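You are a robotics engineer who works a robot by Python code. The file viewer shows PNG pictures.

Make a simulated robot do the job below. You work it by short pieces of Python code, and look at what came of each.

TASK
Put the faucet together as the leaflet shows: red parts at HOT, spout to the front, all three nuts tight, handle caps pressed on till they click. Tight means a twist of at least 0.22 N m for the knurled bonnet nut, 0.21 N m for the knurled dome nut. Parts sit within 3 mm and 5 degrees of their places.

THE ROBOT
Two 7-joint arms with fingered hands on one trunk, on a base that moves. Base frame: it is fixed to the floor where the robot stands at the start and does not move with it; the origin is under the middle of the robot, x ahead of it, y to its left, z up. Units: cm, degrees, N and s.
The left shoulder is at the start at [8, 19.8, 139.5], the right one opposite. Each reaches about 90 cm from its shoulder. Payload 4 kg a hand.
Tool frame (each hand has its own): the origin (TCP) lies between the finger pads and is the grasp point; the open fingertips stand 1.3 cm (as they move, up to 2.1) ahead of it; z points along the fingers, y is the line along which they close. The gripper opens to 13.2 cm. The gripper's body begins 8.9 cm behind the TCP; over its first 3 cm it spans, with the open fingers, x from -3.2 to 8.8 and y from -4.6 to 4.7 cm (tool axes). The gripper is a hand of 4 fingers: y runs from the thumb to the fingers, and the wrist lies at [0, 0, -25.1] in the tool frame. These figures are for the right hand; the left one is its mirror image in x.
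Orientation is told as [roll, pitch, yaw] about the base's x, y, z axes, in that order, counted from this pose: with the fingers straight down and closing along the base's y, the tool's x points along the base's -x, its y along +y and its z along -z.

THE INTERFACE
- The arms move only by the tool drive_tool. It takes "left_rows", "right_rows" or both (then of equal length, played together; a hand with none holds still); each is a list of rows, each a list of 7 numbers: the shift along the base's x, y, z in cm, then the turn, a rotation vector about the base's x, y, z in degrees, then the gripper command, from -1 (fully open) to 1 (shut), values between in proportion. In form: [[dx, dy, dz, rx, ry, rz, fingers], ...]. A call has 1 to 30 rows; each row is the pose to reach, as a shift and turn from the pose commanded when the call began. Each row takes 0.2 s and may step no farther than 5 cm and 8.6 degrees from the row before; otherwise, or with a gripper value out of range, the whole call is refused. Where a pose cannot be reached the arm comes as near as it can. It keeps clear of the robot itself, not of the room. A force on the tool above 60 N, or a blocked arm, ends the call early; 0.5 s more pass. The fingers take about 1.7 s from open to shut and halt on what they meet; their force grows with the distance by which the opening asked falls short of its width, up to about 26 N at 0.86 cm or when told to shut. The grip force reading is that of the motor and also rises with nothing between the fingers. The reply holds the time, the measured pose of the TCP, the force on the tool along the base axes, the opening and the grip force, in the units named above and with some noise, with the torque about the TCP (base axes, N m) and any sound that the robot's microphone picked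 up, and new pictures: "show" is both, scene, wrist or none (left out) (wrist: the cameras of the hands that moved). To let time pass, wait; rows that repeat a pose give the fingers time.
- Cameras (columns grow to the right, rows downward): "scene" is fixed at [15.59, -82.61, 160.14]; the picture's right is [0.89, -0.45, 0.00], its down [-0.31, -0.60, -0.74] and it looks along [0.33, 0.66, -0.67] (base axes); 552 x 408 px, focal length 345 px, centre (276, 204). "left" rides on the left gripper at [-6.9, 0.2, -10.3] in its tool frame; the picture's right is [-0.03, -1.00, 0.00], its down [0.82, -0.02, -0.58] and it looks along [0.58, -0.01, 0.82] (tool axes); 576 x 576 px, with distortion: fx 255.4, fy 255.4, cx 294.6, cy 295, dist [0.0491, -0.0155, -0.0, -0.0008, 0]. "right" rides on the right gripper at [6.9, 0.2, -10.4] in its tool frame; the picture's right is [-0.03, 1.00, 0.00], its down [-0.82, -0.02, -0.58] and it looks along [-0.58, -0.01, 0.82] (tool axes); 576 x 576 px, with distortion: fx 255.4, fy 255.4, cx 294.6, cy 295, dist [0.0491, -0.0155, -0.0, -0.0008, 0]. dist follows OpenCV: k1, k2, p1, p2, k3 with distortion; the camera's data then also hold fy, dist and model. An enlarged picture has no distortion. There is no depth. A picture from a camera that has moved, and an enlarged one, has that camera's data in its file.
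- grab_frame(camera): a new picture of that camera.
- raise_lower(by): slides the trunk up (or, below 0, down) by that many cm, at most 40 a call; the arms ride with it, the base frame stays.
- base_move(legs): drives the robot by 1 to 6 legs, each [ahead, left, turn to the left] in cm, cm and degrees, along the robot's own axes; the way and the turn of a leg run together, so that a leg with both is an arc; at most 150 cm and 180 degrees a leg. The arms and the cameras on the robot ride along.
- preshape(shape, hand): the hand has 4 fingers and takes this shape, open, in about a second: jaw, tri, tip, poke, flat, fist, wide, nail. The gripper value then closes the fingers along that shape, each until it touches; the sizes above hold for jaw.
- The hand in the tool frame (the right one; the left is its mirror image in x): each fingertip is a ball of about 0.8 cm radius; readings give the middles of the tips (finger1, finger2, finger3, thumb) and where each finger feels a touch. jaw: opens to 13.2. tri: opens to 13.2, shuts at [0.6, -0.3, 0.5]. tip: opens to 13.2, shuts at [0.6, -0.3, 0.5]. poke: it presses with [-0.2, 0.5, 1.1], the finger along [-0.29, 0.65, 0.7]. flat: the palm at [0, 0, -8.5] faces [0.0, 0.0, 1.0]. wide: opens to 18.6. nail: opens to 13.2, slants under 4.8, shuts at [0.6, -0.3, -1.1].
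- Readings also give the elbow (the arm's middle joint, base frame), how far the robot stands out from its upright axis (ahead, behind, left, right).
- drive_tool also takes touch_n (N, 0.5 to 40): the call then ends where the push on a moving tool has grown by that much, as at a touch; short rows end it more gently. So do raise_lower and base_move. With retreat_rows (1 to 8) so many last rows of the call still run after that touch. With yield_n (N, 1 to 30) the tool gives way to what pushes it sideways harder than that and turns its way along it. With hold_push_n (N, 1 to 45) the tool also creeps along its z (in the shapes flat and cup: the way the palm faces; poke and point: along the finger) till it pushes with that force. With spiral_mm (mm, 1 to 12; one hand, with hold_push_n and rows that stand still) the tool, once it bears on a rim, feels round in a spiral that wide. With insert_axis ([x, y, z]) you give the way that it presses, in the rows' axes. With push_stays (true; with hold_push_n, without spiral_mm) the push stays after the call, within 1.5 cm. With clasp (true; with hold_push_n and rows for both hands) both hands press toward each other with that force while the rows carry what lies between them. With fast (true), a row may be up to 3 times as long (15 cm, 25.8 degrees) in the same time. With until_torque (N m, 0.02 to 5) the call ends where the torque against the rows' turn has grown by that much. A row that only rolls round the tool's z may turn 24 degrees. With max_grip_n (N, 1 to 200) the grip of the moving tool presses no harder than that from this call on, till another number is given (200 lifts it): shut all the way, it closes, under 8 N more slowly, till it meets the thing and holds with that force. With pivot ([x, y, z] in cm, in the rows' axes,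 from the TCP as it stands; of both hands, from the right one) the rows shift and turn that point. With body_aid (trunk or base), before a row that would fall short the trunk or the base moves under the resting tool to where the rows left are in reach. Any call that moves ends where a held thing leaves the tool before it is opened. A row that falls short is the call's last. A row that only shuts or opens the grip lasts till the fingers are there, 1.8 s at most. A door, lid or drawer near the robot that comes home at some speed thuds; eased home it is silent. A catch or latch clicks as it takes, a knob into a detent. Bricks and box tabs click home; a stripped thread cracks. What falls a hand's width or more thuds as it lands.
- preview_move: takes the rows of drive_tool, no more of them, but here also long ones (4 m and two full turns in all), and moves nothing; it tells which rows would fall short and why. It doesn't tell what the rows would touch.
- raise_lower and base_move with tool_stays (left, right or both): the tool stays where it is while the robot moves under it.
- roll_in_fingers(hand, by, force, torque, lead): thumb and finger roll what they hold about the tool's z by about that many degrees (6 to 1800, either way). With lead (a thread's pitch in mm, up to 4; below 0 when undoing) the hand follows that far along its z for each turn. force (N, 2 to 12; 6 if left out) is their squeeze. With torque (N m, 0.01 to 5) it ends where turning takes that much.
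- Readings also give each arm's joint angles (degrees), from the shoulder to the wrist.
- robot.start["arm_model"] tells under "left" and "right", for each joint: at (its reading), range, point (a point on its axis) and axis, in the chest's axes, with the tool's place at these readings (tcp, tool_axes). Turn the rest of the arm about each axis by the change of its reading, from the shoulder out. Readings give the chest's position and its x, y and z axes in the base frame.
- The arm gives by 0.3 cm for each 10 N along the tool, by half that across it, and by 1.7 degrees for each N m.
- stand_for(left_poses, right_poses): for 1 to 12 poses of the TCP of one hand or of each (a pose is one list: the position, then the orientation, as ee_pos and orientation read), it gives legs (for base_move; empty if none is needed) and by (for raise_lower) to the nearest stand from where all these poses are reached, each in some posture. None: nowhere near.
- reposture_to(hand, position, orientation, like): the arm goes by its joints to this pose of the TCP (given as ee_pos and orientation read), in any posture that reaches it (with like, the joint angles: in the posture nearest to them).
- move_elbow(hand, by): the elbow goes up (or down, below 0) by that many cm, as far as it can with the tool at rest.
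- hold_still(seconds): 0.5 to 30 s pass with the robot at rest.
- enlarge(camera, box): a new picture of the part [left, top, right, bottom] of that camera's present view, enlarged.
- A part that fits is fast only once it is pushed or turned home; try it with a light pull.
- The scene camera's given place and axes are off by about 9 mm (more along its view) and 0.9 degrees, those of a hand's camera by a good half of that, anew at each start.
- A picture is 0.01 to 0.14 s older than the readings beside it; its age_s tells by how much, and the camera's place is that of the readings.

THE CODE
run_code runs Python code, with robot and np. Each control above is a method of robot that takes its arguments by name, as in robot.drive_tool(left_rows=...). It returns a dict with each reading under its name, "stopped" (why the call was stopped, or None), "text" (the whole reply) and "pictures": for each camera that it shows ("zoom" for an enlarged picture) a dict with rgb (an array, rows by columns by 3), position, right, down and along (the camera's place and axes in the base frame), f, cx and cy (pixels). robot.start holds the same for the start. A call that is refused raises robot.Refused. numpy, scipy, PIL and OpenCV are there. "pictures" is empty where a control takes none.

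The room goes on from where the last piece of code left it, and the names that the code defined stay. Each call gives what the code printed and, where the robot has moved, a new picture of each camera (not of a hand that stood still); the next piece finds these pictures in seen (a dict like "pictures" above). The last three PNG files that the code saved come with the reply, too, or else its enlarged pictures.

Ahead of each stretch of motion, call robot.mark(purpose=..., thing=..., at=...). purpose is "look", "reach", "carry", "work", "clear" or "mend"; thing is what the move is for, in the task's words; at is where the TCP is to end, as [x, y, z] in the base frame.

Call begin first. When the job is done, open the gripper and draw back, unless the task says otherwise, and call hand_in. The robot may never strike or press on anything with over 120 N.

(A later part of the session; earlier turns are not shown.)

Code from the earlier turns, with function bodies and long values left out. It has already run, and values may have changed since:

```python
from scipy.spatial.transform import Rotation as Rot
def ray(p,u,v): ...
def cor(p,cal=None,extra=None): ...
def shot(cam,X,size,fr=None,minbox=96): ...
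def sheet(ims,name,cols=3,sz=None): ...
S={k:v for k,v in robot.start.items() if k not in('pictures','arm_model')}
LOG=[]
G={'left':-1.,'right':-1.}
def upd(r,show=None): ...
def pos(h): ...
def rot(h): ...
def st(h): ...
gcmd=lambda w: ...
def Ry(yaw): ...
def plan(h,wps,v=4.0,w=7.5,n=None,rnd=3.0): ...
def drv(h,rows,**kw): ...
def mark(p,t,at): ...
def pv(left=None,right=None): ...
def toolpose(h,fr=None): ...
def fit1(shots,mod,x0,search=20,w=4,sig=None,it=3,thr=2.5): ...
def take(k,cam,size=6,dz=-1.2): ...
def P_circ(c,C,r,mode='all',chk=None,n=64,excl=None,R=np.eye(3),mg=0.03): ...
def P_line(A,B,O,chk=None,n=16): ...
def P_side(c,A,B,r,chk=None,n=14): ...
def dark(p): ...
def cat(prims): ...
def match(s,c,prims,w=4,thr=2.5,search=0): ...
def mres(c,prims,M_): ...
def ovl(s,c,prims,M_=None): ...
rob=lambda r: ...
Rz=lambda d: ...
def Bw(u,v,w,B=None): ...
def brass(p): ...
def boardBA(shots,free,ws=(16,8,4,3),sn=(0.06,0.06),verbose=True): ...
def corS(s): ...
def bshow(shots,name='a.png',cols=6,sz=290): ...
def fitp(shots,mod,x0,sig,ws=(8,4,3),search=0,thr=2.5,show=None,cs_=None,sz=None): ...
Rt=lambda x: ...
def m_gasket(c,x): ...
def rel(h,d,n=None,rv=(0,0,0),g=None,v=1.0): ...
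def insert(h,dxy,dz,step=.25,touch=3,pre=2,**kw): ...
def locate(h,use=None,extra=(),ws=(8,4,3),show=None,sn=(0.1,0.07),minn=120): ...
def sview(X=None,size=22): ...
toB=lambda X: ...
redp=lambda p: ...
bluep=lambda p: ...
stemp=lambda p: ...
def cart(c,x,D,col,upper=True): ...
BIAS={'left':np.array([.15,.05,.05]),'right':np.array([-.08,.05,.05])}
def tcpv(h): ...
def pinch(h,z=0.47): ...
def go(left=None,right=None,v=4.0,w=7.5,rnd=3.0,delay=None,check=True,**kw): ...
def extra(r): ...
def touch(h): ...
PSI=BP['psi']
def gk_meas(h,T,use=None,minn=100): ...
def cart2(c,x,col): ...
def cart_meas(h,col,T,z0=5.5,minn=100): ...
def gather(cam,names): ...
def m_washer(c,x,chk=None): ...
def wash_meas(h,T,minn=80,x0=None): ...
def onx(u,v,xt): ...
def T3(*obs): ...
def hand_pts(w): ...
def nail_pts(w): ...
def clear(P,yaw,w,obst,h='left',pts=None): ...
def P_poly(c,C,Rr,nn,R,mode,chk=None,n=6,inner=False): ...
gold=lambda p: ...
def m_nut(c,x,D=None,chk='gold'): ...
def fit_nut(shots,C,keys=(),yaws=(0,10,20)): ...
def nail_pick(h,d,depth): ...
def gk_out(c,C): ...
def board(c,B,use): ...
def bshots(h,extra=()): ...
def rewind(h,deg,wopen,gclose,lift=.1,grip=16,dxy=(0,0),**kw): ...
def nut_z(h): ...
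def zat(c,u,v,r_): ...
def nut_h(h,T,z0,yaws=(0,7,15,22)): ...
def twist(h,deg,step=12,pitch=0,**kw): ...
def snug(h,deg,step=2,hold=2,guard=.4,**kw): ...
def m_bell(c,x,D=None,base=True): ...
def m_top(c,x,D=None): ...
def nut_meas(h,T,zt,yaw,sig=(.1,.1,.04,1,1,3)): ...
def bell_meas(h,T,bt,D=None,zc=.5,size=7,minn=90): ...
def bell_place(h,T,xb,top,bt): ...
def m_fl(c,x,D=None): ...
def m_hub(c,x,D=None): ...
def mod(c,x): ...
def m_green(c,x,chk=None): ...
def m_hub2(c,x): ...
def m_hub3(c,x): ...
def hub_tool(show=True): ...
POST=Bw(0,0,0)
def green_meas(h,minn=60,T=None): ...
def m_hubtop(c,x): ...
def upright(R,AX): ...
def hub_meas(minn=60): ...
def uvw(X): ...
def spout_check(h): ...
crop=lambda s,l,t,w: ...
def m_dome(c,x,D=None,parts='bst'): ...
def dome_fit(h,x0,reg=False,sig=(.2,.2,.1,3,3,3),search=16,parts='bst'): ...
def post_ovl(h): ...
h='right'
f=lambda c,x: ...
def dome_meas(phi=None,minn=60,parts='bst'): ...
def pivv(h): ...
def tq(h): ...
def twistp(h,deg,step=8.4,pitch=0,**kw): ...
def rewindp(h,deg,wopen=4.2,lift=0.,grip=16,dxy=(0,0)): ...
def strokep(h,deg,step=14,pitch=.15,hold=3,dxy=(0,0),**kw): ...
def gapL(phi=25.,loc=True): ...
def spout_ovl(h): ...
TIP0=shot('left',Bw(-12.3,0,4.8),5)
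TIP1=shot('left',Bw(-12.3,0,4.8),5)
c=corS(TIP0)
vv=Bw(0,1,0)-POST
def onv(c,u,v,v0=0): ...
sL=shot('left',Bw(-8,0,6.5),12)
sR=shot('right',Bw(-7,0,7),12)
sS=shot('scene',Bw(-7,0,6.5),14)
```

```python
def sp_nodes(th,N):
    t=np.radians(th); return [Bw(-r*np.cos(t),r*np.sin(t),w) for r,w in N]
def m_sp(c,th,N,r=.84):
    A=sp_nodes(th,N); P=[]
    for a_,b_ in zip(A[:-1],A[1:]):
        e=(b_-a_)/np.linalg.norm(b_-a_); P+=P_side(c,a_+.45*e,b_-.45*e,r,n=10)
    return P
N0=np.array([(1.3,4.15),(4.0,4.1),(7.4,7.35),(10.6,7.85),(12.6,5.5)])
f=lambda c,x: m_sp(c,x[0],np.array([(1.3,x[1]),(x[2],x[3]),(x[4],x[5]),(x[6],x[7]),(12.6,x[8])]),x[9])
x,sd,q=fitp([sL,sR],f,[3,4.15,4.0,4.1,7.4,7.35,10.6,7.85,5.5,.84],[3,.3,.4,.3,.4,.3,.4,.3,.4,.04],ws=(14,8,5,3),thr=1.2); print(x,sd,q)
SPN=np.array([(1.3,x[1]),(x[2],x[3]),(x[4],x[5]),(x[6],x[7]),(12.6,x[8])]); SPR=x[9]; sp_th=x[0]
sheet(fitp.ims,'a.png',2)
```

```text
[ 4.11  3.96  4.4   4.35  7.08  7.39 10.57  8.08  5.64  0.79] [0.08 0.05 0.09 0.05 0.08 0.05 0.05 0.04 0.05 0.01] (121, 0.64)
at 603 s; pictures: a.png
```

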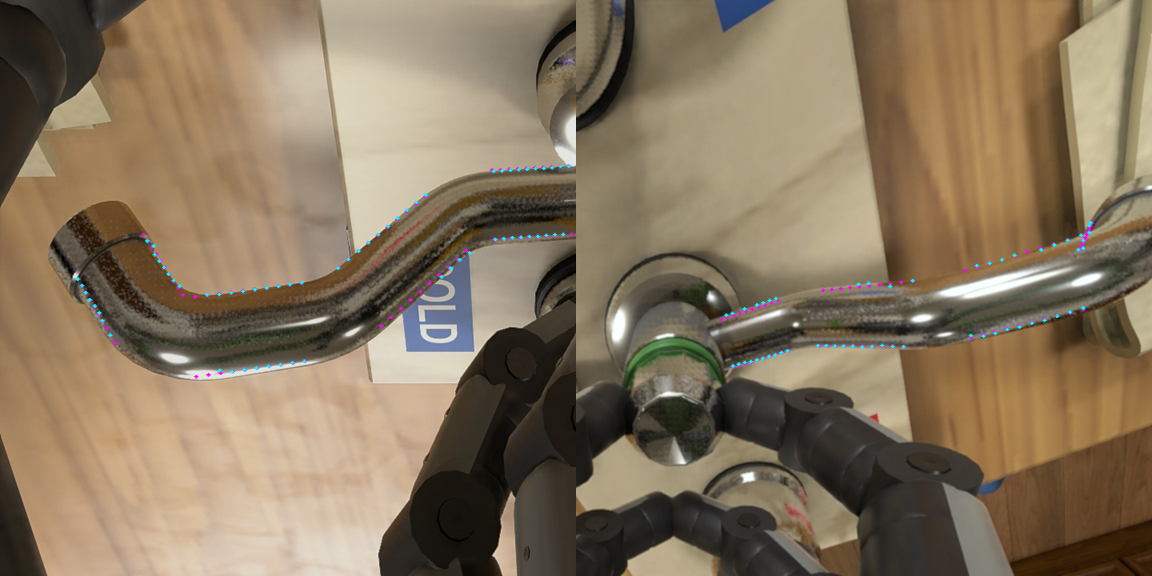

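```python
uu=Bw(1,0,0)-POST
def sp_pose(th,pit=43,rho=10.1,w=7.92,back=0.):
    Rr=Rot.from_euler('z',-th,degrees=True).as_matrix()
    R=Rr@Rot.from_rotvec(-pit*vv,degrees=True).as_matrix()@Ry(PSI)
    t=np.radians(th); G1=Bw(-rho*np.cos(t),rho*np.sin(t),w)
    return G1-R@(np.array([-1.8,0,.5+back])+BIAS['left']),R
P1,R1=sp_pose(sp_th,back=6); P2,R2=sp_pose(sp_th,back=1.2); P3,R3=sp_pose(-.5)
Lw=[(Bw(-14,11,14),Rot.from_rotvec(-22*vv,degrees=True).as_matrix()@Ry(25),gcmd(4.5)),(P1,R1,gcmd(4.5)),(P2,R2,gcmd(4.5))]
print(uvw(P1),uvw(P2),pv(Lw))
L=plan('left',Lw+[(P3,R3,None)],n=20); L=np.r_[L,np.tile(L[-1],(10,1))]
pvv=np.array(pivv('right')); Rr_=[[0,0,0,0,0,0,1]]*20+[list(pvv-Rot.from_euler('z',-16*(i+1),degrees=True).apply(pvv))+[0,0,-16*(i+1),1] for i in range(10)]
print(robot.preview_move(left_rows=L.tolist(),right_rows=np.array(Rr_,float).tolist())['text'])
print(S['left_elbow'],S['right_elbow'],S['chest position'])
```

```text
[-15.74   1.08  11.59] [-12.47   0.85   8.07] every row is in reach
every row is in reach
left fingertips at the last pose, as now bent (base frame): [[76.6, 35.1, 90.5], [74.0, 35.9, 88.0], [71.6, 27.7, 88.0], [74.2, 26.9, 90.5]]
right fingertips at the last pose, as now bent (base frame): [[86.7, 27.4, 90.4], [84.2, 24.5, 90.6], [83.2, 24.9, 90.6], [83.4, 28.8, 90.5]]
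[58.82, 53.79, 113.27] [54.72, 24.81, 114.32] [22.42, 42.03, 129.6]
at 603 s; pictures: scene
```

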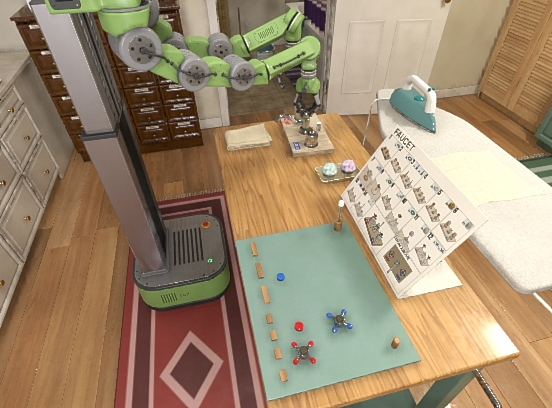

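```python
mark('reach','spout',P3)
upd(robot.preshape(shape='jaw',hand='left')); G['left']=-1
go(Lw,rnd=2.5)
h='left'; locate(h,minn=40)
def sp_meas(h,th0,size=12):
    s=shot(h,Bw(-9,0,7),size); x,sd,q=fitp([s],lambda c,x:m_sp(c,x[0],SPN,SPR),[th0],[2],ws=(10,5,3),thr=1.2); print('spout angle',x,sd,q); sp_meas.s=s; return x[0]
th=sp_meas(h,sp_th); im=fitp.ims[0]
sh=corS(sp_meas.s)['position']-cor(sp_meas.s)['position']
for n in sp_nodes(th,[(10.1,7.92),(12.7,5.5)]): print(rot(h).T@(n-sh-tcpv(h)[0]))
sheet([im,shot('scene',Bw(-7,0,9),24)],'a.png',2,576); st('right')
```

```text
left t 608.1 pos [73.22 32.64 90.42] ab [63.66 48.72] ori [-0.1, -42.8, -20.9] F [-0.1, 0.3, -0.1] T [0.0, -0.01, 0.01] open 4.54 grip 0.0
locate left [ 0.04  0.11 -0.01 -0.03 -0.03  0.05] sd [0.03 0.03 0.01] good 169 of 183 0.35
spout angle [4.44] [0.05] (54, 0.73)
[-1.91  0.02  1.8 ]
[1.64 0.05 1.81]
right t 608.1 pos [86.23 29.48 90.92] ab [77.05 48.66] ori [-0.9, -1.3, 50.0] F [-2.0, 1.4, 0.5] T [0.08, 0.02, -0.01] open 1.53 grip 24.1
at 608 s; pictures: scene, left, a.png
```

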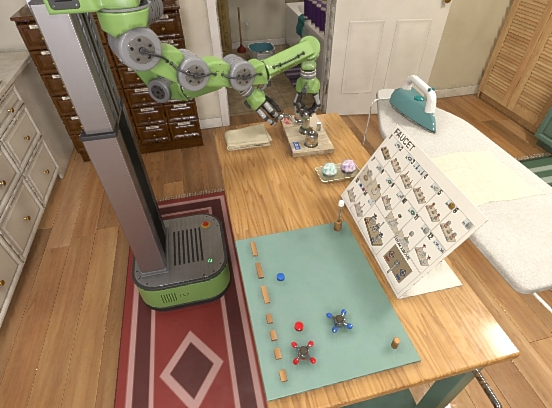

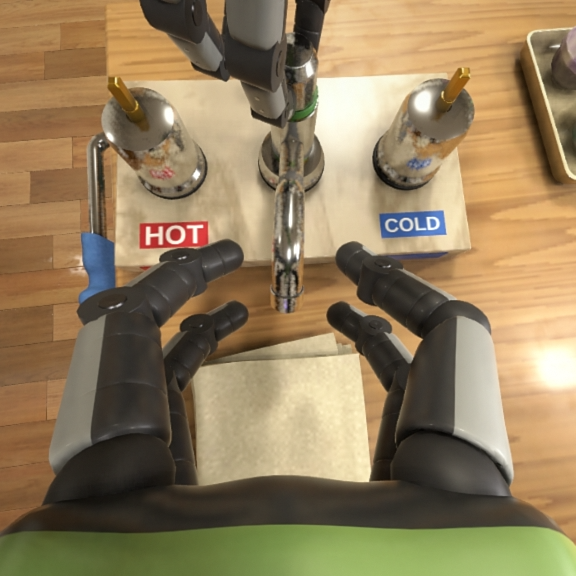

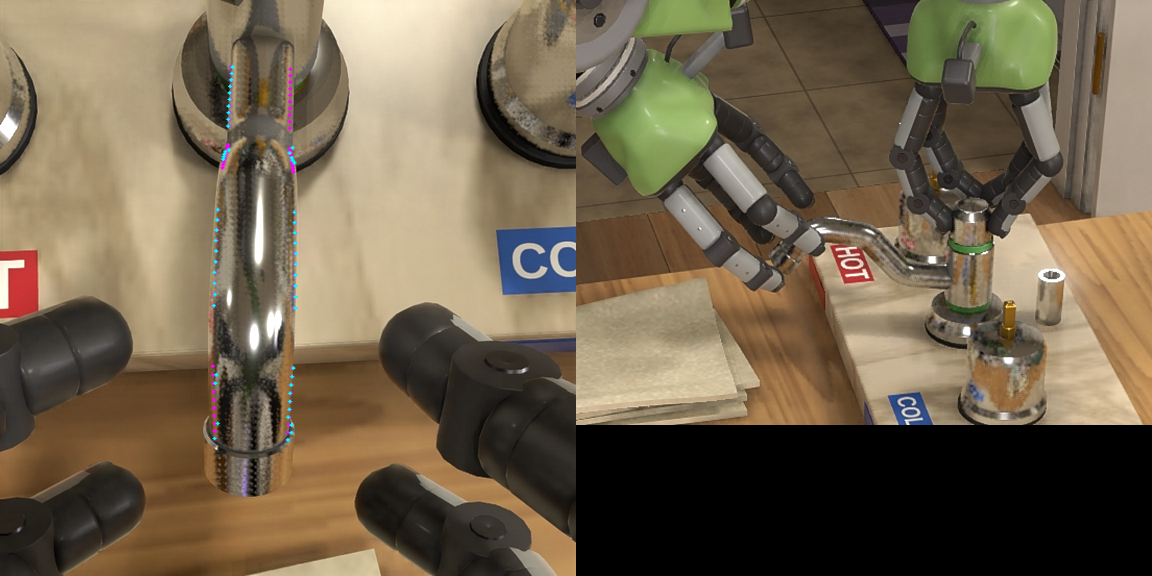

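```python
d=rot(h)@[0,0.03,1.3]; g=gcmd(2.6)
r=drv(h,[list(d*.4)+[0,0,0,gcmd(3.8)],list(d*.8)+[0,0,0,gcmd(3.0)],list(d)+[0,0,0,g],list(d)+[0,0,0,1],list(d)+[0,0,0,1],list(d)+[0,0,0,1]],max_grip_n=10); touch(h); print(S['left_fingertips'])
mark('work','spout',P3)
pvL=np.r_[(POST-sh-pos(h))[:2],0]
r=drv(h,[[0,0,0,0,0,a,1] for a in(0,.6,1.6,2.8,3.9,4.6,4.6)],pivot=pvL.tolist(),touch_n=8); touch(h)
locate(h,minn=40); th=sp_meas(h,0.); st('right'); tq('right')
sheet([fitp.ims[0]],'a.png',1)
```

```text
left t 611.6 pos [74.22 32.56 89.34] ab [64.65 48.87] ori [-0.1, -42.8, -20.7] F [-1.8, 0.5, 0.4] T [-0.03, -0.05, 0.03] open 1.0 grip 9.7
left touch [[-2.03, 0.73, 0.4], [1.53, 0.67, 0.3], [1.47, -0.64, 0.28], [-1.84, -0.9, 0.38]]
[[-1.76, 1.22, 0.52], [1.75, 0.94, 0.4], [1.84, -1.27, 0.47], [-1.72, -1.15, 0.34]]
left t 613.1 pos [73.78 31.6  89.49] ab [64.45 47.84] ori [-0.1, -43.0, -16.1] F [-2.3, 1.6, 0.5] T [-0.05, 0.02, 0.05] open 0.99 grip 9.7
left touch [[-2.01, 0.7, 0.35], [1.46, 0.58, 0.25], [1.43, -0.62, 0.35], [-1.92, -0.98, 0.41]]
locate left [-0.05  0.13  0.03 -0.02 -0.03  0.01] sd [0.03 0.02 0.01] good 164 of 186 0.33
spout angle [-0.18] [0.06] (51, 1.05)
right t 613.1 pos [86.2  29.39 91.01] ab [77.04 48.57] ori [-0.9, -1.1, 50.1] F [0.1, 0.8, 2.5] T [0.0, 0.11, -0.03] open 1.33 grip 24.7
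   torque about nut axis -0.022  (TCP -0.03) F in tool [-0.73  0.4  -2.49]
at 613 s; pictures: scene, left, a.png
```

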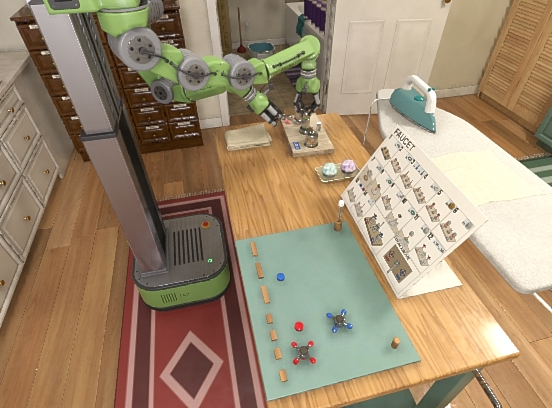

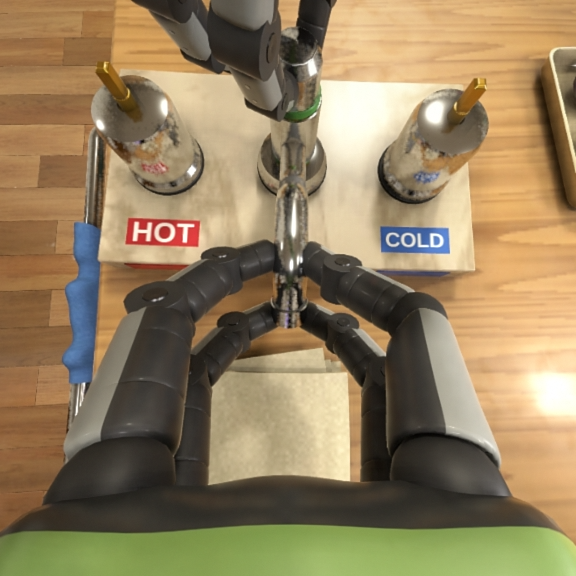

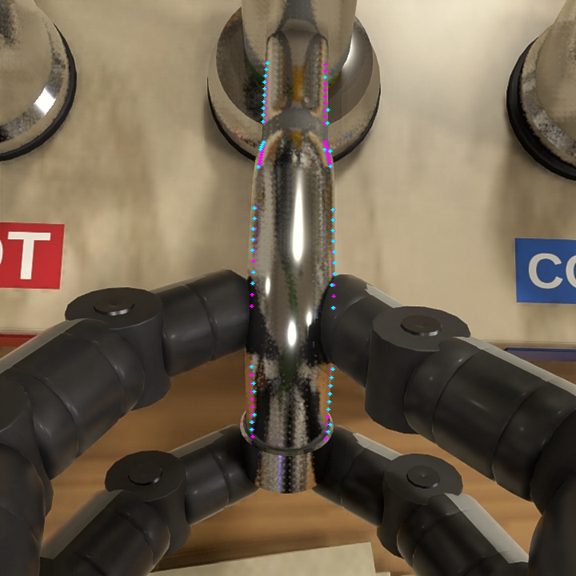

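```python
h='right'; mark('work','dome nut',pos(h))
r=strokep(h,-140,step=5,hold=0,until_torque=.14,pitch=.06)
st('left'); locate('left',minn=40); th=sp_meas('left',0.)
sheet([fitp.ims[0],shot(h,pinch(h,.5),5)],'a.png',2)
```

```text
STOPPED: stopped in row 8 (right hand): the torque grew by the amount asked; the commanded pose is now the measured one
right t 615.8 pos [86.8  28.38 91.19] ab [77.86 47.72] ori [-0.6, -1.0, 16.1] F [1.2, -2.8, 2.4] T [-0.02, 0.07, 0.04] open 1.44 grip 24.0
   torque about nut axis -0.014  (TCP 0.04) F in tool [-0.42 -3.05 -2.36]
right touch [[1.79, 1.52, 0.46], None, None, None]
left t 615.8 pos [73.94 31.59 89.45] ab [64.61 47.87] ori [-0.3, -43.2, -16.2] F [-2.3, 1.8, 0.6] T [-0.02, -0.01, 0.04] open 0.99 grip 10.1
locate left [ 0.05  0.14 -0.07 -0.05 -0.   -0.03] sd [0.03 0.02 0.01] good 163 of 182 0.35
spout angle [-0.15] [0.06] (53, 1.28)
at 616 s; pictures: scene, right, a.png
```

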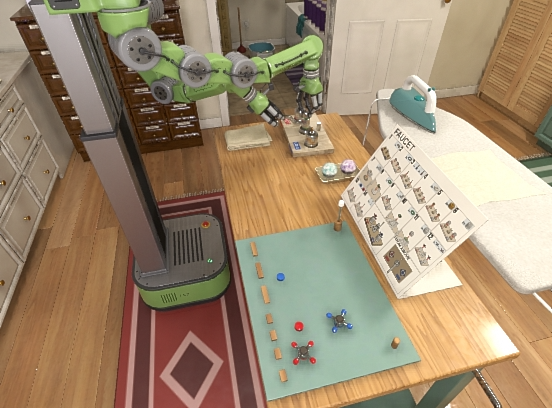

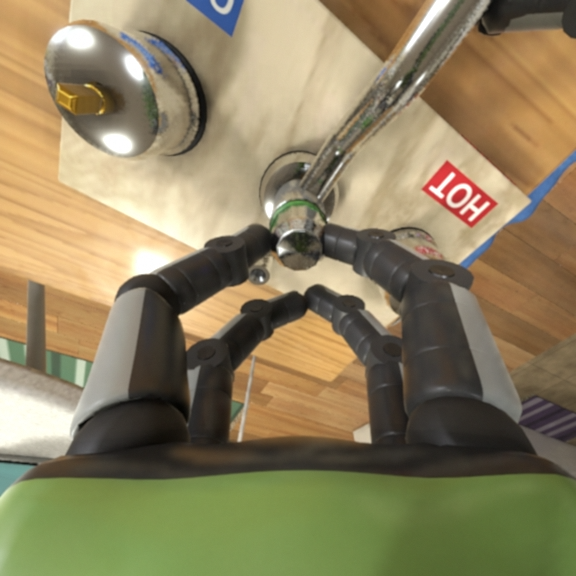

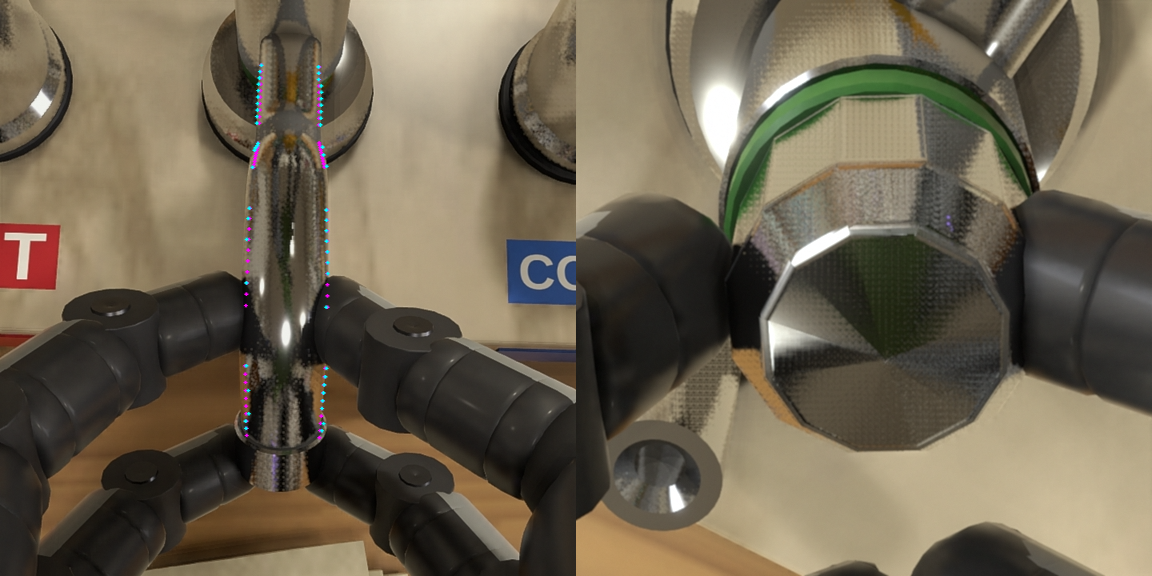

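```python
for r_ in LOG[-14:]:
    print(r_['t'],r_.get('right_fingertips'),r_.get('right_touch'),r_.get('right_opening'),r_.get('right_finger_force'),r_.get('right_torque'))
print(LOG[-1]['text'])
s=shot(h,pinch(h,.3)+rot(h)@[-1.5,0,0],10); sheet([s,shot('left',Bw(0,0,8.5),9)],'a.png',2)
```

```text
564.0 [[1.74, 1.98, 0.52], [-1.77, 0.72, 0.64], [-1.76, -0.84, 0.53], [1.82, -2.14, 0.59]] [[1.8, 1.3, 0.62], None, None, None] 1.61 2.1 [-0.01, -0.03, -0.04]
570.1 [[1.8, 1.76, 0.52], [-1.84, 0.44, 0.38], [-1.76, -0.59, 0.41], [1.71, -1.94, 0.32]] [[1.82, 1.33, 0.56], None, None, [1.85, -1.4, 0.3]] 1.61 15.9 [0.01, -0.01, 0.0]
577.0 [[1.84, 2.15, 0.46], [-1.79, 0.77, 0.55], [-1.82, -0.96, 0.5], [1.8, -2.1, 0.47]] None 1.81 0.1 [0.01, 0.0, 0.01]
578.1 [[1.77, 1.93, 0.43], [-1.81, 0.39, 0.5], [-1.78, -0.52, 0.52], [1.8, -1.87, 0.43]] [[1.74, 1.4, 0.41], None, None, [1.83, -1.29, 0.37]] 1.47 19.9 [0.0, -0.01, -0.01]
583.9 [[1.77, 1.93, 0.43], [-1.81, 0.39, 0.5], [-1.78, -0.52, 0.52], [1.8, -1.87, 0.43]] [[1.89, 1.35, 0.38], None, None, [1.76, -1.33, 0.4]] 1.49 19.6 [0.03, 0.05, 0.01]
589.7 [[1.74, 1.76, 0.39], [-1.81, 0.39, 0.5], [-1.78, -0.52, 0.52], [1.88, -1.8, 0.46]] [[1.79, 1.38, 0.39], None, None, [1.96, -1.27, 0.42]] 1.43 20.1 [-0.01, 0.02, 0.06]
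596.4 [[1.93, 1.93, 0.45], [-1.81, 0.39, 0.5], [-1.87, -0.53, 0.47], [1.89, -1.85, 0.48]] [[1.8, 1.3, 0.55], None, None, [1.93, -1.4, 0.44]] 1.52 24.2 [-0.02, 0.01, 0.01]
597.1 [[1.81, 1.75, 0.44], [-1.81, 0.36, 0.42], [-1.74, -0.58, 0.42], [1.92, -1.78, 0.42]] [[1.85, 1.44, 0.5], None, None, [1.9, -1.45, 0.5]] 1.51 24.0 [0.01, 0.02, 0.05]
603.3 [[1.82, 1.83, 0.46], [-1.81, 0.36, 0.42], [-1.74, -0.58, 0.42], [1.92, -1.78, 0.42]] [[1.79, 1.45, 0.45], None, None, [1.89, -1.32, 0.38]] 1.52 23.6 [0.03, 0.02, 0.01]
604.2 [[1.85, 1.75, 0.43], [-1.81, 0.36, 0.42], [-1.74, -0.58, 0.42], [1.92, -1.78, 0.42]] [[1.82, 1.39, 0.57], None, None, [1.91, -1.29, 0.37]] 1.52 23.5 [0.01, 0.03, -0.03]
608.1 [[1.85, 1.75, 0.43], [-1.81, 0.36, 0.42], [-1.74, -0.58, 0.42], [1.92, -1.78, 0.42]] [[1.8, 1.39, 0.52], None, None, [1.96, -1.37, 0.43]] 1.53 24.1 [0.08, 0.02, -0.01]
611.6 [[1.85, 1.62, 0.41], [-1.79, 0.86, 0.72], [-1.8, 0.07, 0.04], [1.87, -1.34, 0.27]] [[1.76, 1.39, 0.5], None, None, [1.76, -1.3, 0.34]] 1.36 24.0 [-0.01, 0.1, -0.05]
613.1 [[1.85, 1.62, 0.41], [-1.82, 0.63, 0.54], [-1.8, 0.07, 0.04], [1.97, -1.36, 0.34]] [[1.73, 1.44, 0.41], None, None, [1.89, -1.35, 0.31]] 1.33 24.7 [0.0, 0.11, -0.03]
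615.8 [[1.75, 1.65, 0.33], [-1.8, 1.11, 0.86], [-1.76, -0.19, 0.1], [1.93, -1.92, 0.47]] [[1.79, 1.52, 0.46], None, None, None] 1.44 24.0 [-0.02, 0.07, 0.04]
t: 615.8
left_ee_pos: [73.94, 31.59, 89.45]
left_orientation: [-0.3, -43.2, -16.2]
left_wrist_force: [-2.3, 1.8, 0.6]
left_torque: [-0.02, -0.01, 0.04]
left_opening: 0.99
left_finger_force: 10.1
left_shape: jaw
left_fingertips: [[-1.76, 1.22, 0.52], [1.75, 0.94, 0.4], [1.82, -1.1, 0.41], [-1.72, -1.15, 0.34]]
left_touch: [[-1.98, 0.64, 0.45], [1.5, 0.6, 0.28], [1.47, -0.71, 0.26], [-1.9, -0.9, 0.38]]
left_joint angles: [-31.5, -26.4, 49.0, 88.0, 135.0, 85.8, -86.7]
left_elbow: [36.04, 57.81, 99.81]
right_ee_pos: [86.8, 28.38, 91.19]
right_orientation: [-0.6, -1.0, 16.1]
right_wrist_force: [1.2, -2.8, 2.4]
right_torque: [-0.02, 0.07, 0.04]
right_opening: 1.44
right_finger_force: 24.0
right_shape: jaw
right_fingertips: [[1.75, 1.65, 0.33], [-1.8, 1.11, 0.86], [-1.76, -0.19, 0.1], [1.93, -1.92, 0.47]]
right_touch: [[1.79, 1.52, 0.46], -, -, -]
right_joint angles: [-20.8, 57.4, 4.1, 36.6, 138.8, 119.6, 40.3]
right_elbow: [55.52, 24.78, 115.35]
right joints allow a turn about the tool's z of: [130.0, -220.0]
trunk travel left (down, up): [-70.0, 14.0]
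robot x, y, heading: [21.88, 42.13, -13.4]
stands out: [71.0, 27.5, 31.4, 28.5]
chest position: [22.34, 41.9, 129.52]
chest axes: [[0.9721, -0.2347, -0.0026], [0.2347, 0.9721, -0.0002], [0.0026, -0.0005, 1.0]]
stops so far: 2
stopped in row 8 (right hand): the torque grew by the amount asked; the commanded pose is now the measured one
at 616 s; pictures: a.png
```

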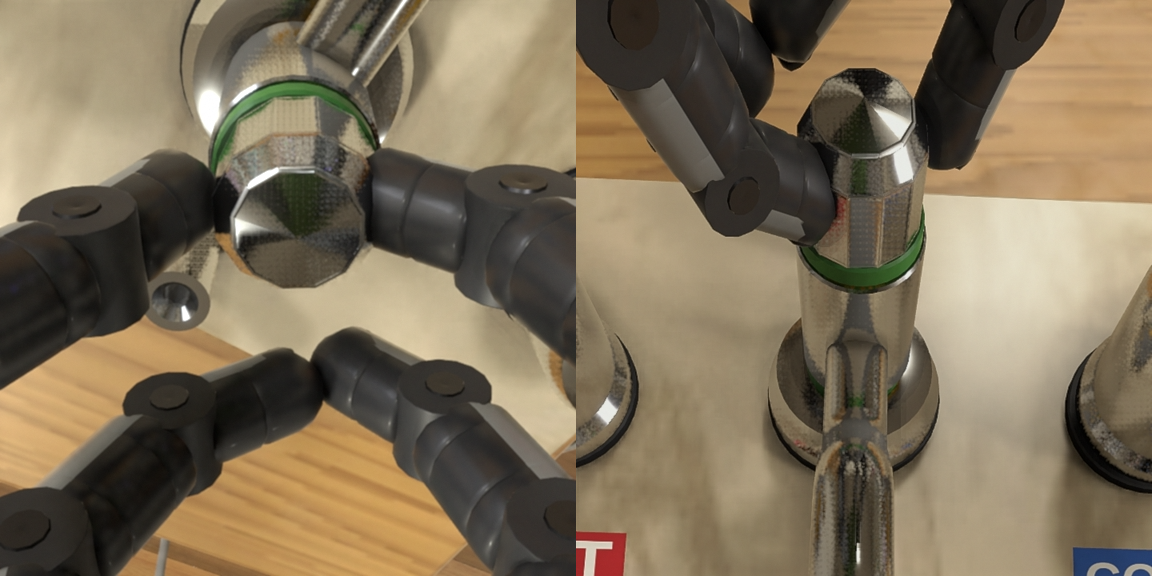

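```python
x=dome_meas(minn=40); sh=corS(locate.sh[0])['position']-cor(locate.sh[0])['position']
nt=rot(h).T@(x[:3]-sh-tcpv(h)[0]); yaw=S['right_orientation'][2]; dphi=(x[5]-yaw)%30-15; print(nt,dphi)
sheet([fitp.ims[0]],'a.png',1)
```

```text
locate right [ 0.03 -0.14  0.12  0.02 -0.02 -0.01] sd [0.02 0.02 0.01] good 116 of 140 0.26
dome [84.98 28.22 89.25 -0.61  0.51  1.48] (87, 0.38) need [0.   0.02] in tool [1.81 0.17 1.79]
[1.81 0.17 1.79] 0.3806333981979524
at 616 s; pictures: a.png
```

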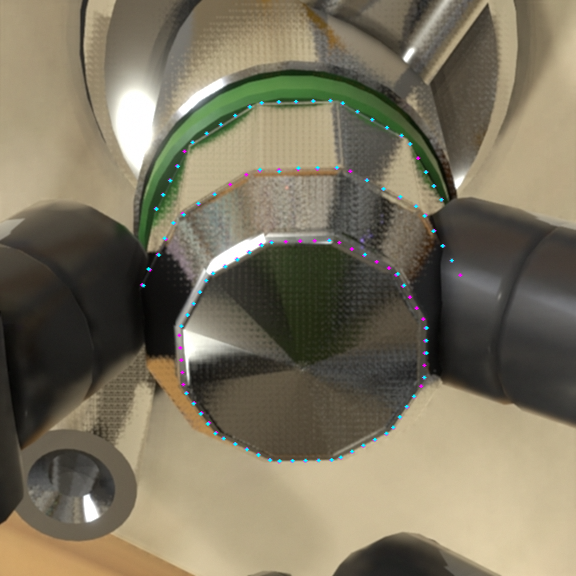

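```python
d=rot(h)@[0,.1,.17]; g0=gcmd(3.5); g1_=gcmd(1.75)
r=drv(h,[[0,0,0,0,0,0,g0],list(d)+[0,0,0,g0],list(d)+[0,0,0,g0],list(d)+[0,0,0,g1_],list(d)+[0,0,0,g1_],list(d)+[0,0,0,g1_]],max_grip_n=200); touch(h); tq(h); print(S['right_fingertips'])
sheet([shot(h,pinch(h,.3)+rot(h)@[-1.5,0,0],10)],'a.png',1)
```

```text
right t 618.7 pos [86.82 28.67 90.7 ] ab [77.81 48.01] ori [-0.6, -1.0, 16.1] F [0.2, -2.2, 0.6] T [-0.03, -0.02, 0.04] open 1.88 grip 6.5
right touch [[1.71, 1.25, 0.5], None, None, [1.8, -1.41, 0.52]]
   torque about nut axis 0.001  (TCP 0.04) F in tool [ 0.41 -2.18 -0.58]
[[1.79, 1.81, 0.47], [-1.8, 0.66, 0.12], [-1.81, -0.53, 0.1], [1.83, -2.0, 0.54]]
at 619 s; pictures: scene, right, a.png
```

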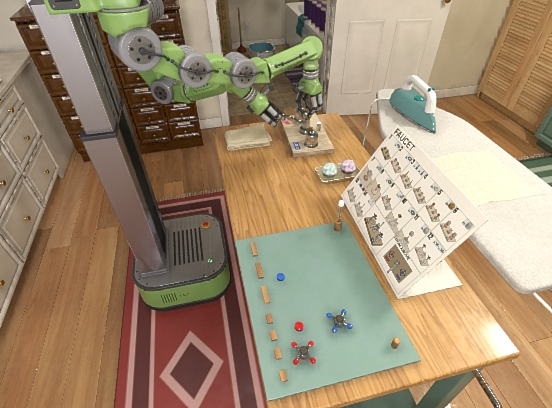

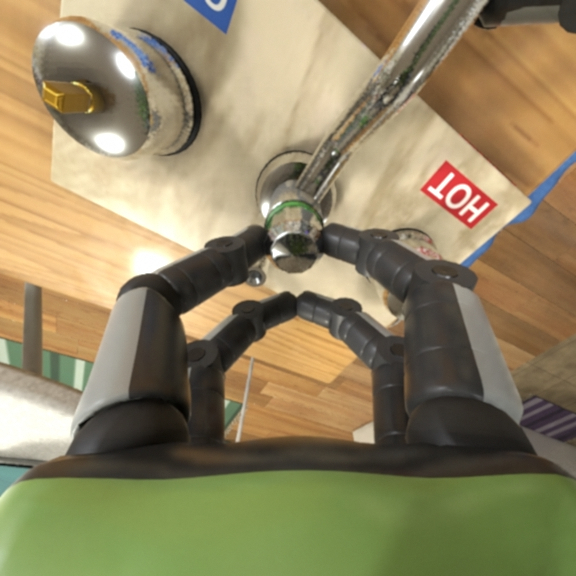

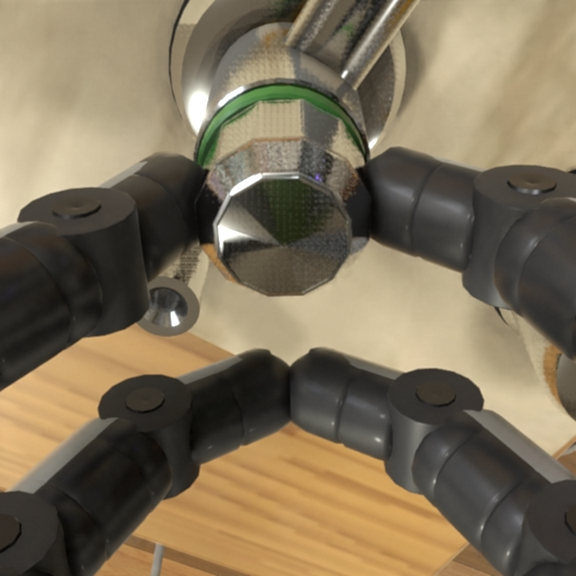

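```python
r=drv(h,[[0,0,0,0,0,0,1]]*3,max_grip_n=22); touch(h); tq(h); print(S['right_fingertips'])
def snugp(deg,step=2,hold=3,guard=.42):
    n=int(np.ceil(abs(deg)/step)); a=[deg*(i+1)/n for i in range(n)]+[deg]*hold
    r=drv(h,[[0,0,0,0,0,x,1] for x in a],pivot=pivv(h),until_torque=guard); t=tq(h); touch(h); print(S['right_fingertips'],S.get('right_mean force'),'left F',S['left_wrist_force']); return t
t=snugp(-14)
x=dome_meas(minn=40); print('nut angle',x[5],'lag',(x[5]-S['right_orientation'][2])%30-15); sheet([fitp.ims[0]],'a.png',1)
```

```text
right t 619.6 pos [86.83 28.64 90.65] ab [77.83 47.98] ori [-0.6, -1.0, 16.1] F [0.8, -2.9, 0.3] T [0.0, -0.02, 0.09] open 1.96 grip 22.5
right touch [[1.8, 1.35, 0.39], None, None, [1.83, -1.43, 0.54]]
   torque about nut axis 0.036  (TCP 0.09) F in tool [ 0.03 -3.01 -0.27]
[[1.77, 1.91, 0.39], [-1.77, 0.45, 0.03], [-1.83, -0.57, 0.0], [1.74, -1.88, 0.48]]
right t 621.7 pos [86.93 28.21 90.71] ab [78.03 47.59] ori [-0.5, -0.9, 2.5] F [-0.4, -0.9, -0.7] T [-0.03, -0.01, 0.2] open 1.96 grip 22.6
   torque about nut axis 0.184  (TCP 0.20) F in tool [ 0.45 -0.88  0.7 ]
right touch [[1.74, 1.43, 0.48], None, None, [1.8, -1.45, 0.48]]
[[1.77, 1.91, 0.39], [-1.77, 0.45, 0.03], [-1.83, -0.57, 0.0], [1.74, -1.88, 0.48]] [-0.75, -0.93, -0.06] left F [-1.8, 3.1, -1.5]
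locate right [ 0.02 -0.11 -0.11  0.03 -0.01 -0.13] sd [0.02 0.02 0.01] good 147 of 183 0.32
dome [85.06 28.24 88.89  0.41  2.   21.03] (76, 0.59) need [-0.07 -0.  ] in tool [ 1.69 -0.02  1.76]
nut angle 21.032545326605696 lag 3.532545326605696
at 622 s; pictures: scene, right, a.png
```

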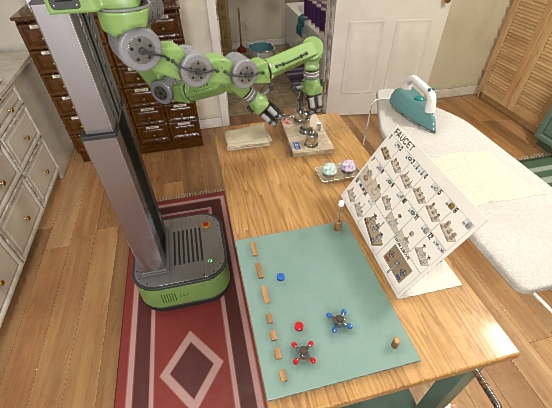

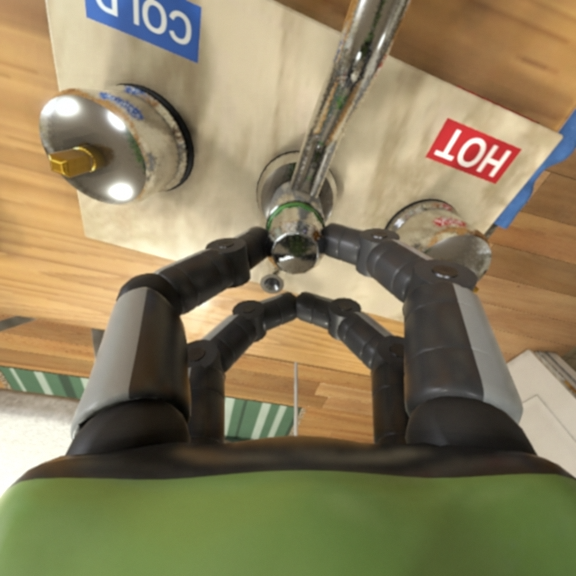

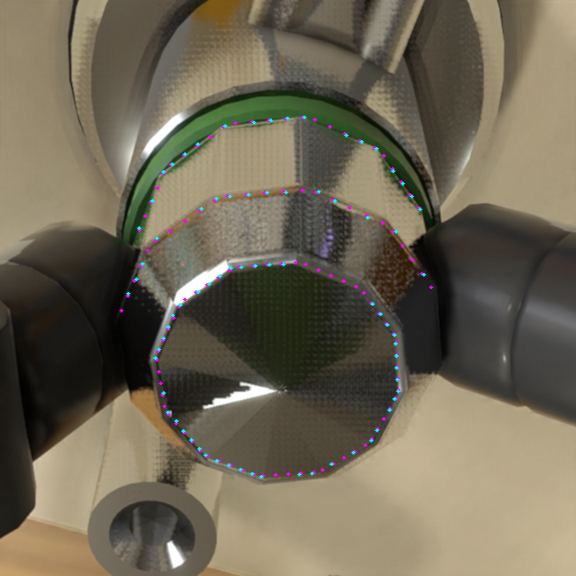

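```python
t=snugp(-12)
x=dome_meas(phi=12,minn=40); print('nut angle',x[5],'lag',(x[5]-S['right_orientation'][2])%30-15); sheet([fitp.ims[0]],'a.png',1)
```

```text
right t 624.0 pos [86.75 27.82 90.68] ab [77.94 47.17] ori [-0.6, -1.2, -9.3] F [0.6, -2.2, -0.7] T [0.0, -0.02, 0.25] open 1.96 grip 21.9
   torque about nut axis 0.213  (TCP 0.25) F in tool [-0.93 -2.07  0.74]
right touch [[1.83, 1.3, 0.48], None, None, [1.73, -1.37, 0.51]]
[[1.77, 1.91, 0.39], [-1.77, 0.45, 0.03], [-1.83, -0.57, 0.0], [1.75, -1.78, 0.6]] [-0.19, -2.78, -0.42] left F [-1.8, 1.6, -1.5]
locate right [ 0.15 -0.13 -0.04  0.01 -0.03  0.02] sd [0.02 0.02 0.01] good 166 of 205 0.35
dome [85.07 28.22 88.87  1.08  2.4  13.39] (78, 0.53) need [-0.08  0.02] in tool [ 1.72 -0.03  1.79]
nut angle 13.38706954383454 lag 7.687069543834539
at 624 s; pictures: scene, right, a.png
```

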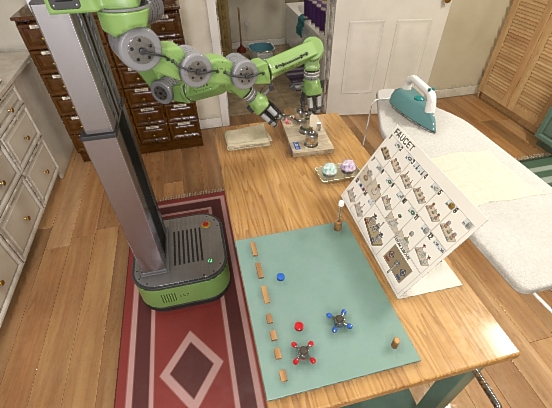

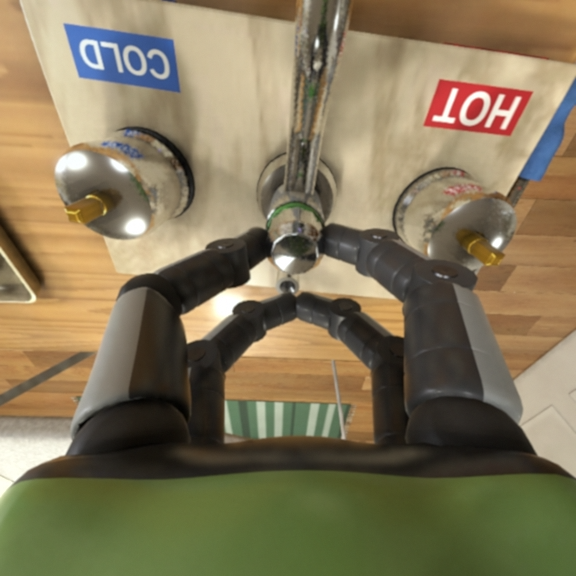

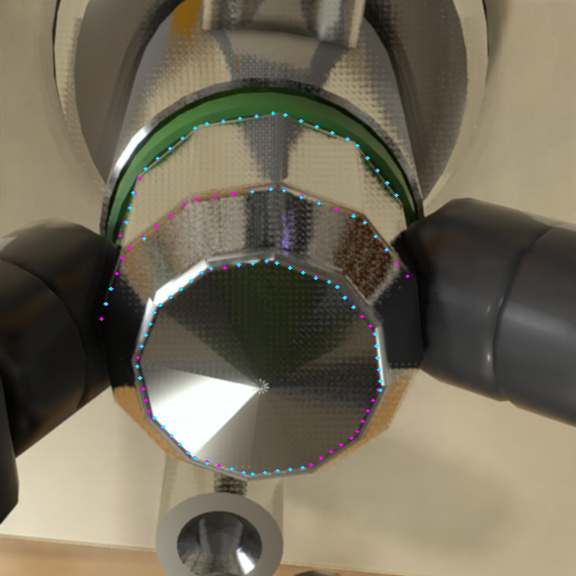

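```python
r=drv(h,[[0,0,0,0,0,0,1]]*2,max_grip_n=200); touch(h); tq(h)
t=snugp(-12)
x=dome_meas(phi=6,minn=40); print('nut angle',x[5],'lag',(x[5]-S['right_orientation'][2])%30-15); sheet([fitp.ims[0]],'a.png',1)
```

```text
right t 624.9 pos [86.79 27.8  90.68] ab [77.98 47.16] ori [-0.6, -1.2, -9.3] F [2.1, -2.7, -0.1] T [0.02, -0.05, 0.29] open 1.96 grip 25.7
right touch [[1.82, 1.36, 0.44], None, None, [1.9, -1.39, 0.51]]
   torque about nut axis 0.249  (TCP 0.29) F in tool [-2.51 -2.32  0.18]
STOPPED: stopped in row 9 (left hand): the held thing left the tool; the commanded pose is now the measured one
right t 627.2 pos [86.02 27.84 91.72] ab [77.23 47.02] ori [-0.6, -0.1, -22.1] F [-14.2, 3.0, 5.4] T [-0.05, 0.16, 0.0] open 0.56 grip 13.4
   torque about nut axis -0.051  (TCP 0.00) F in tool [14.28 -2.62 -5.4 ]
right touch [[1.64, -0.12, 0.41], None, None, [1.46, -1.2, 0.62]]
[[1.84, -0.1, 0.05], [-1.79, 0.75, 0.64], [-1.77, -0.71, 0.61], [1.9, -1.53, 0.5]] [-12.5, 1.52, 7.71] left F [0.5, 1.7, 0.1]
locate right [-0.08 -0.1  -0.1   0.03 -0.02 -0.  ] sd [0.03 0.03 0.02] good 45 of 52 0.14
dome [84.12 28.94 89.72  1.25 -0.9   3.83] (48, 0.58) need [ 0.87 -0.7 ] in tool [1.86 0.23 1.81]
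nut angle 3.827397112640811 lag 10.927397112640811
at 627 s; pictures: scene, right, left, a.png
```

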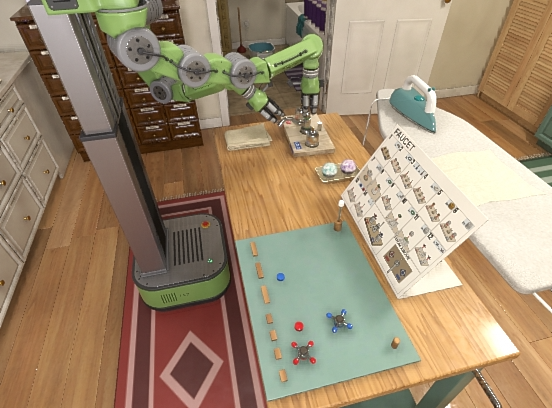

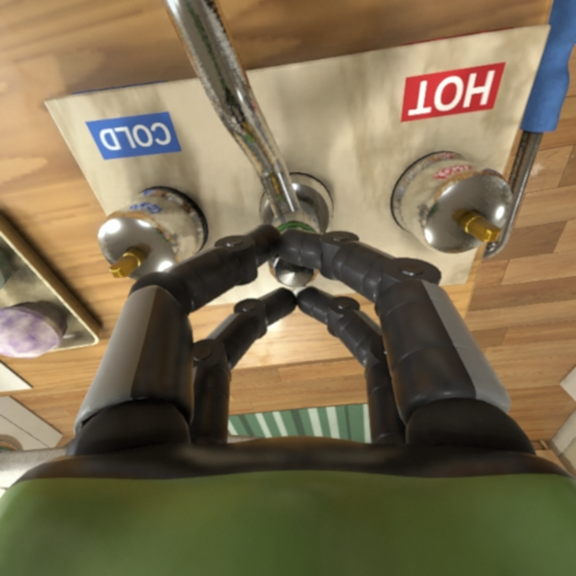

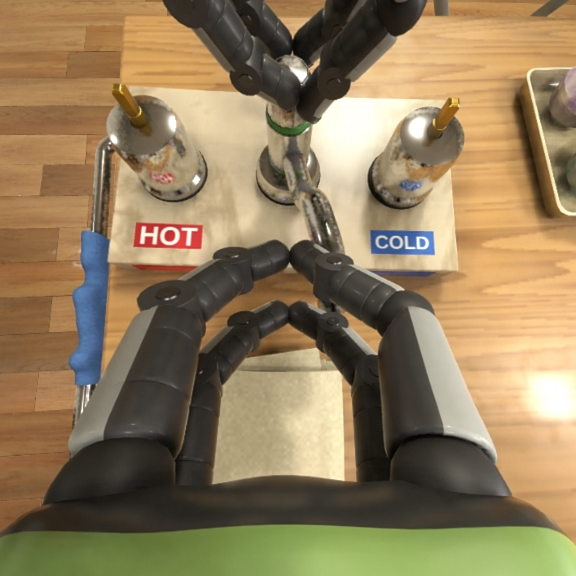

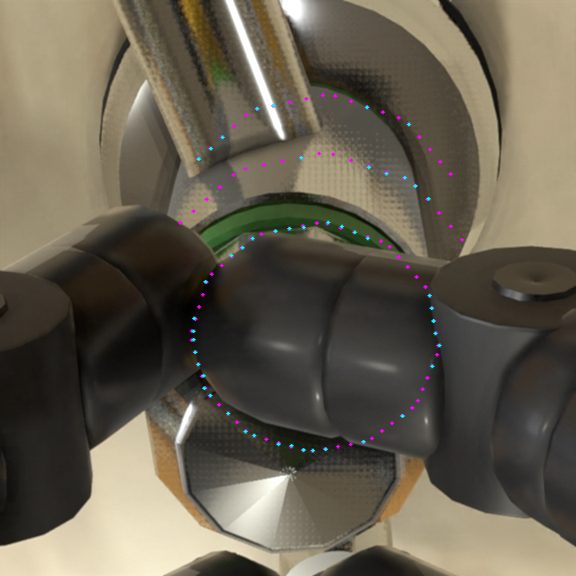

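```python
print(LOG[-1]['text'])
locate('left',minn=40); print('left tcp',uvw(tcpv('left')[0]),'right tcp',uvw(tcpv('right')[0]))
s=shot('left',Bw(-7,-1.5,7),15); x,sd,q=fitp([s],lambda c,x:m_sp(c,x[0],SPN,SPR),[-13],[5],ws=(20,10,5,3),thr=1.2); print(x,q); im=fitp.ims[0]
s=shot('right',Bw(-6,-1.5,7),12); x2,sd,q=fitp([s],lambda c,x:m_sp(c,x[0],SPN,SPR),x,[5],ws=(20,10,5,3),thr=1.2); print(x2,q)
sheet([im,fitp.ims[0],shot('left',Bw(0,0,7),9)],'a.png',3); sheet([shot('scene',Bw(-6,0,6.5),20)],'b.png',1,1100)
```

```text
t: 627.2
left_ee_pos: [73.7, 31.53, 90.78]
left_orientation: [-0.5, -44.3, -16.4]
left_wrist_force: [0.5, 1.7, 0.1]
left_mean force: [-15.04, 3.13, 6.13]
left_torque: [0.02, -0.02, 0.01]
left_opening: 0.0
left_finger_force: 6.5
left_shape: jaw
left_fingertips: [[-1.86, 0.76, 0.55], [1.82, 0.57, 0.6], [1.78, -0.57, 0.58], [-1.95, -0.69, 0.57]]
left_joint angles: [-31.7, -26.7, 50.1, 89.0, 134.7, 86.5, -87.5]
left_elbow: [35.96, 57.63, 99.96]
right_ee_pos: [86.02, 27.84, 91.72]
right_orientation: [-0.6, -0.1, -22.1]
right_wrist_force: [-14.2, 3.0, 5.4]
right_mean force: [-12.5, 1.52, 7.71]
right_torque: [-0.05, 0.16, 0.0]
right_opening: 0.56
right_finger_force: 13.4
right_shape: jaw
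right_fingertips: [[1.84, -0.1, 0.05], [-1.79, 0.75, 0.64], [-1.77, -0.71, 0.61], [1.9, -1.53, 0.5]]
right_touch: [[1.64, -0.12, 0.41], -, -, [1.46, -1.2, 0.62]]
right_joint angles: [-20.3, 58.0, 2.4, 38.8, 136.5, 123.5, 75.7]
right_elbow: [55.51, 24.57, 114.71]
right joints allow a turn about the tool's z of: [90.0, -250.0]
trunk travel left (down, up): [-70.1, 13.9]
robot x, y, heading: [21.86, 42.15, -13.4]
stands out: [71.0, 27.5, 31.5, 28.5]
chest position: [21.98, 42.07, 129.42]
chest axes: [[0.9721, -0.2345, 0.0003], [0.2345, 0.9721, -0.0003], [-0.0002, 0.0004, 1.0]]
stops so far: 2
stopped in row 9 (left hand): the held thing left the tool; the commanded pose is now the measured one
locate left [ 0.    0.42  0.02 -0.07 -0.01 -0.02] sd [0.03 0.03 0.01] good 49 of 72 0.49
left tcp [-11.83  -0.09   8.43] right tcp [0.95 0.11 9.18]
[-14.02] (52, 0.92)
[-14.72] (40, 0.71)
at 627 s; pictures: a.png, b.png
```

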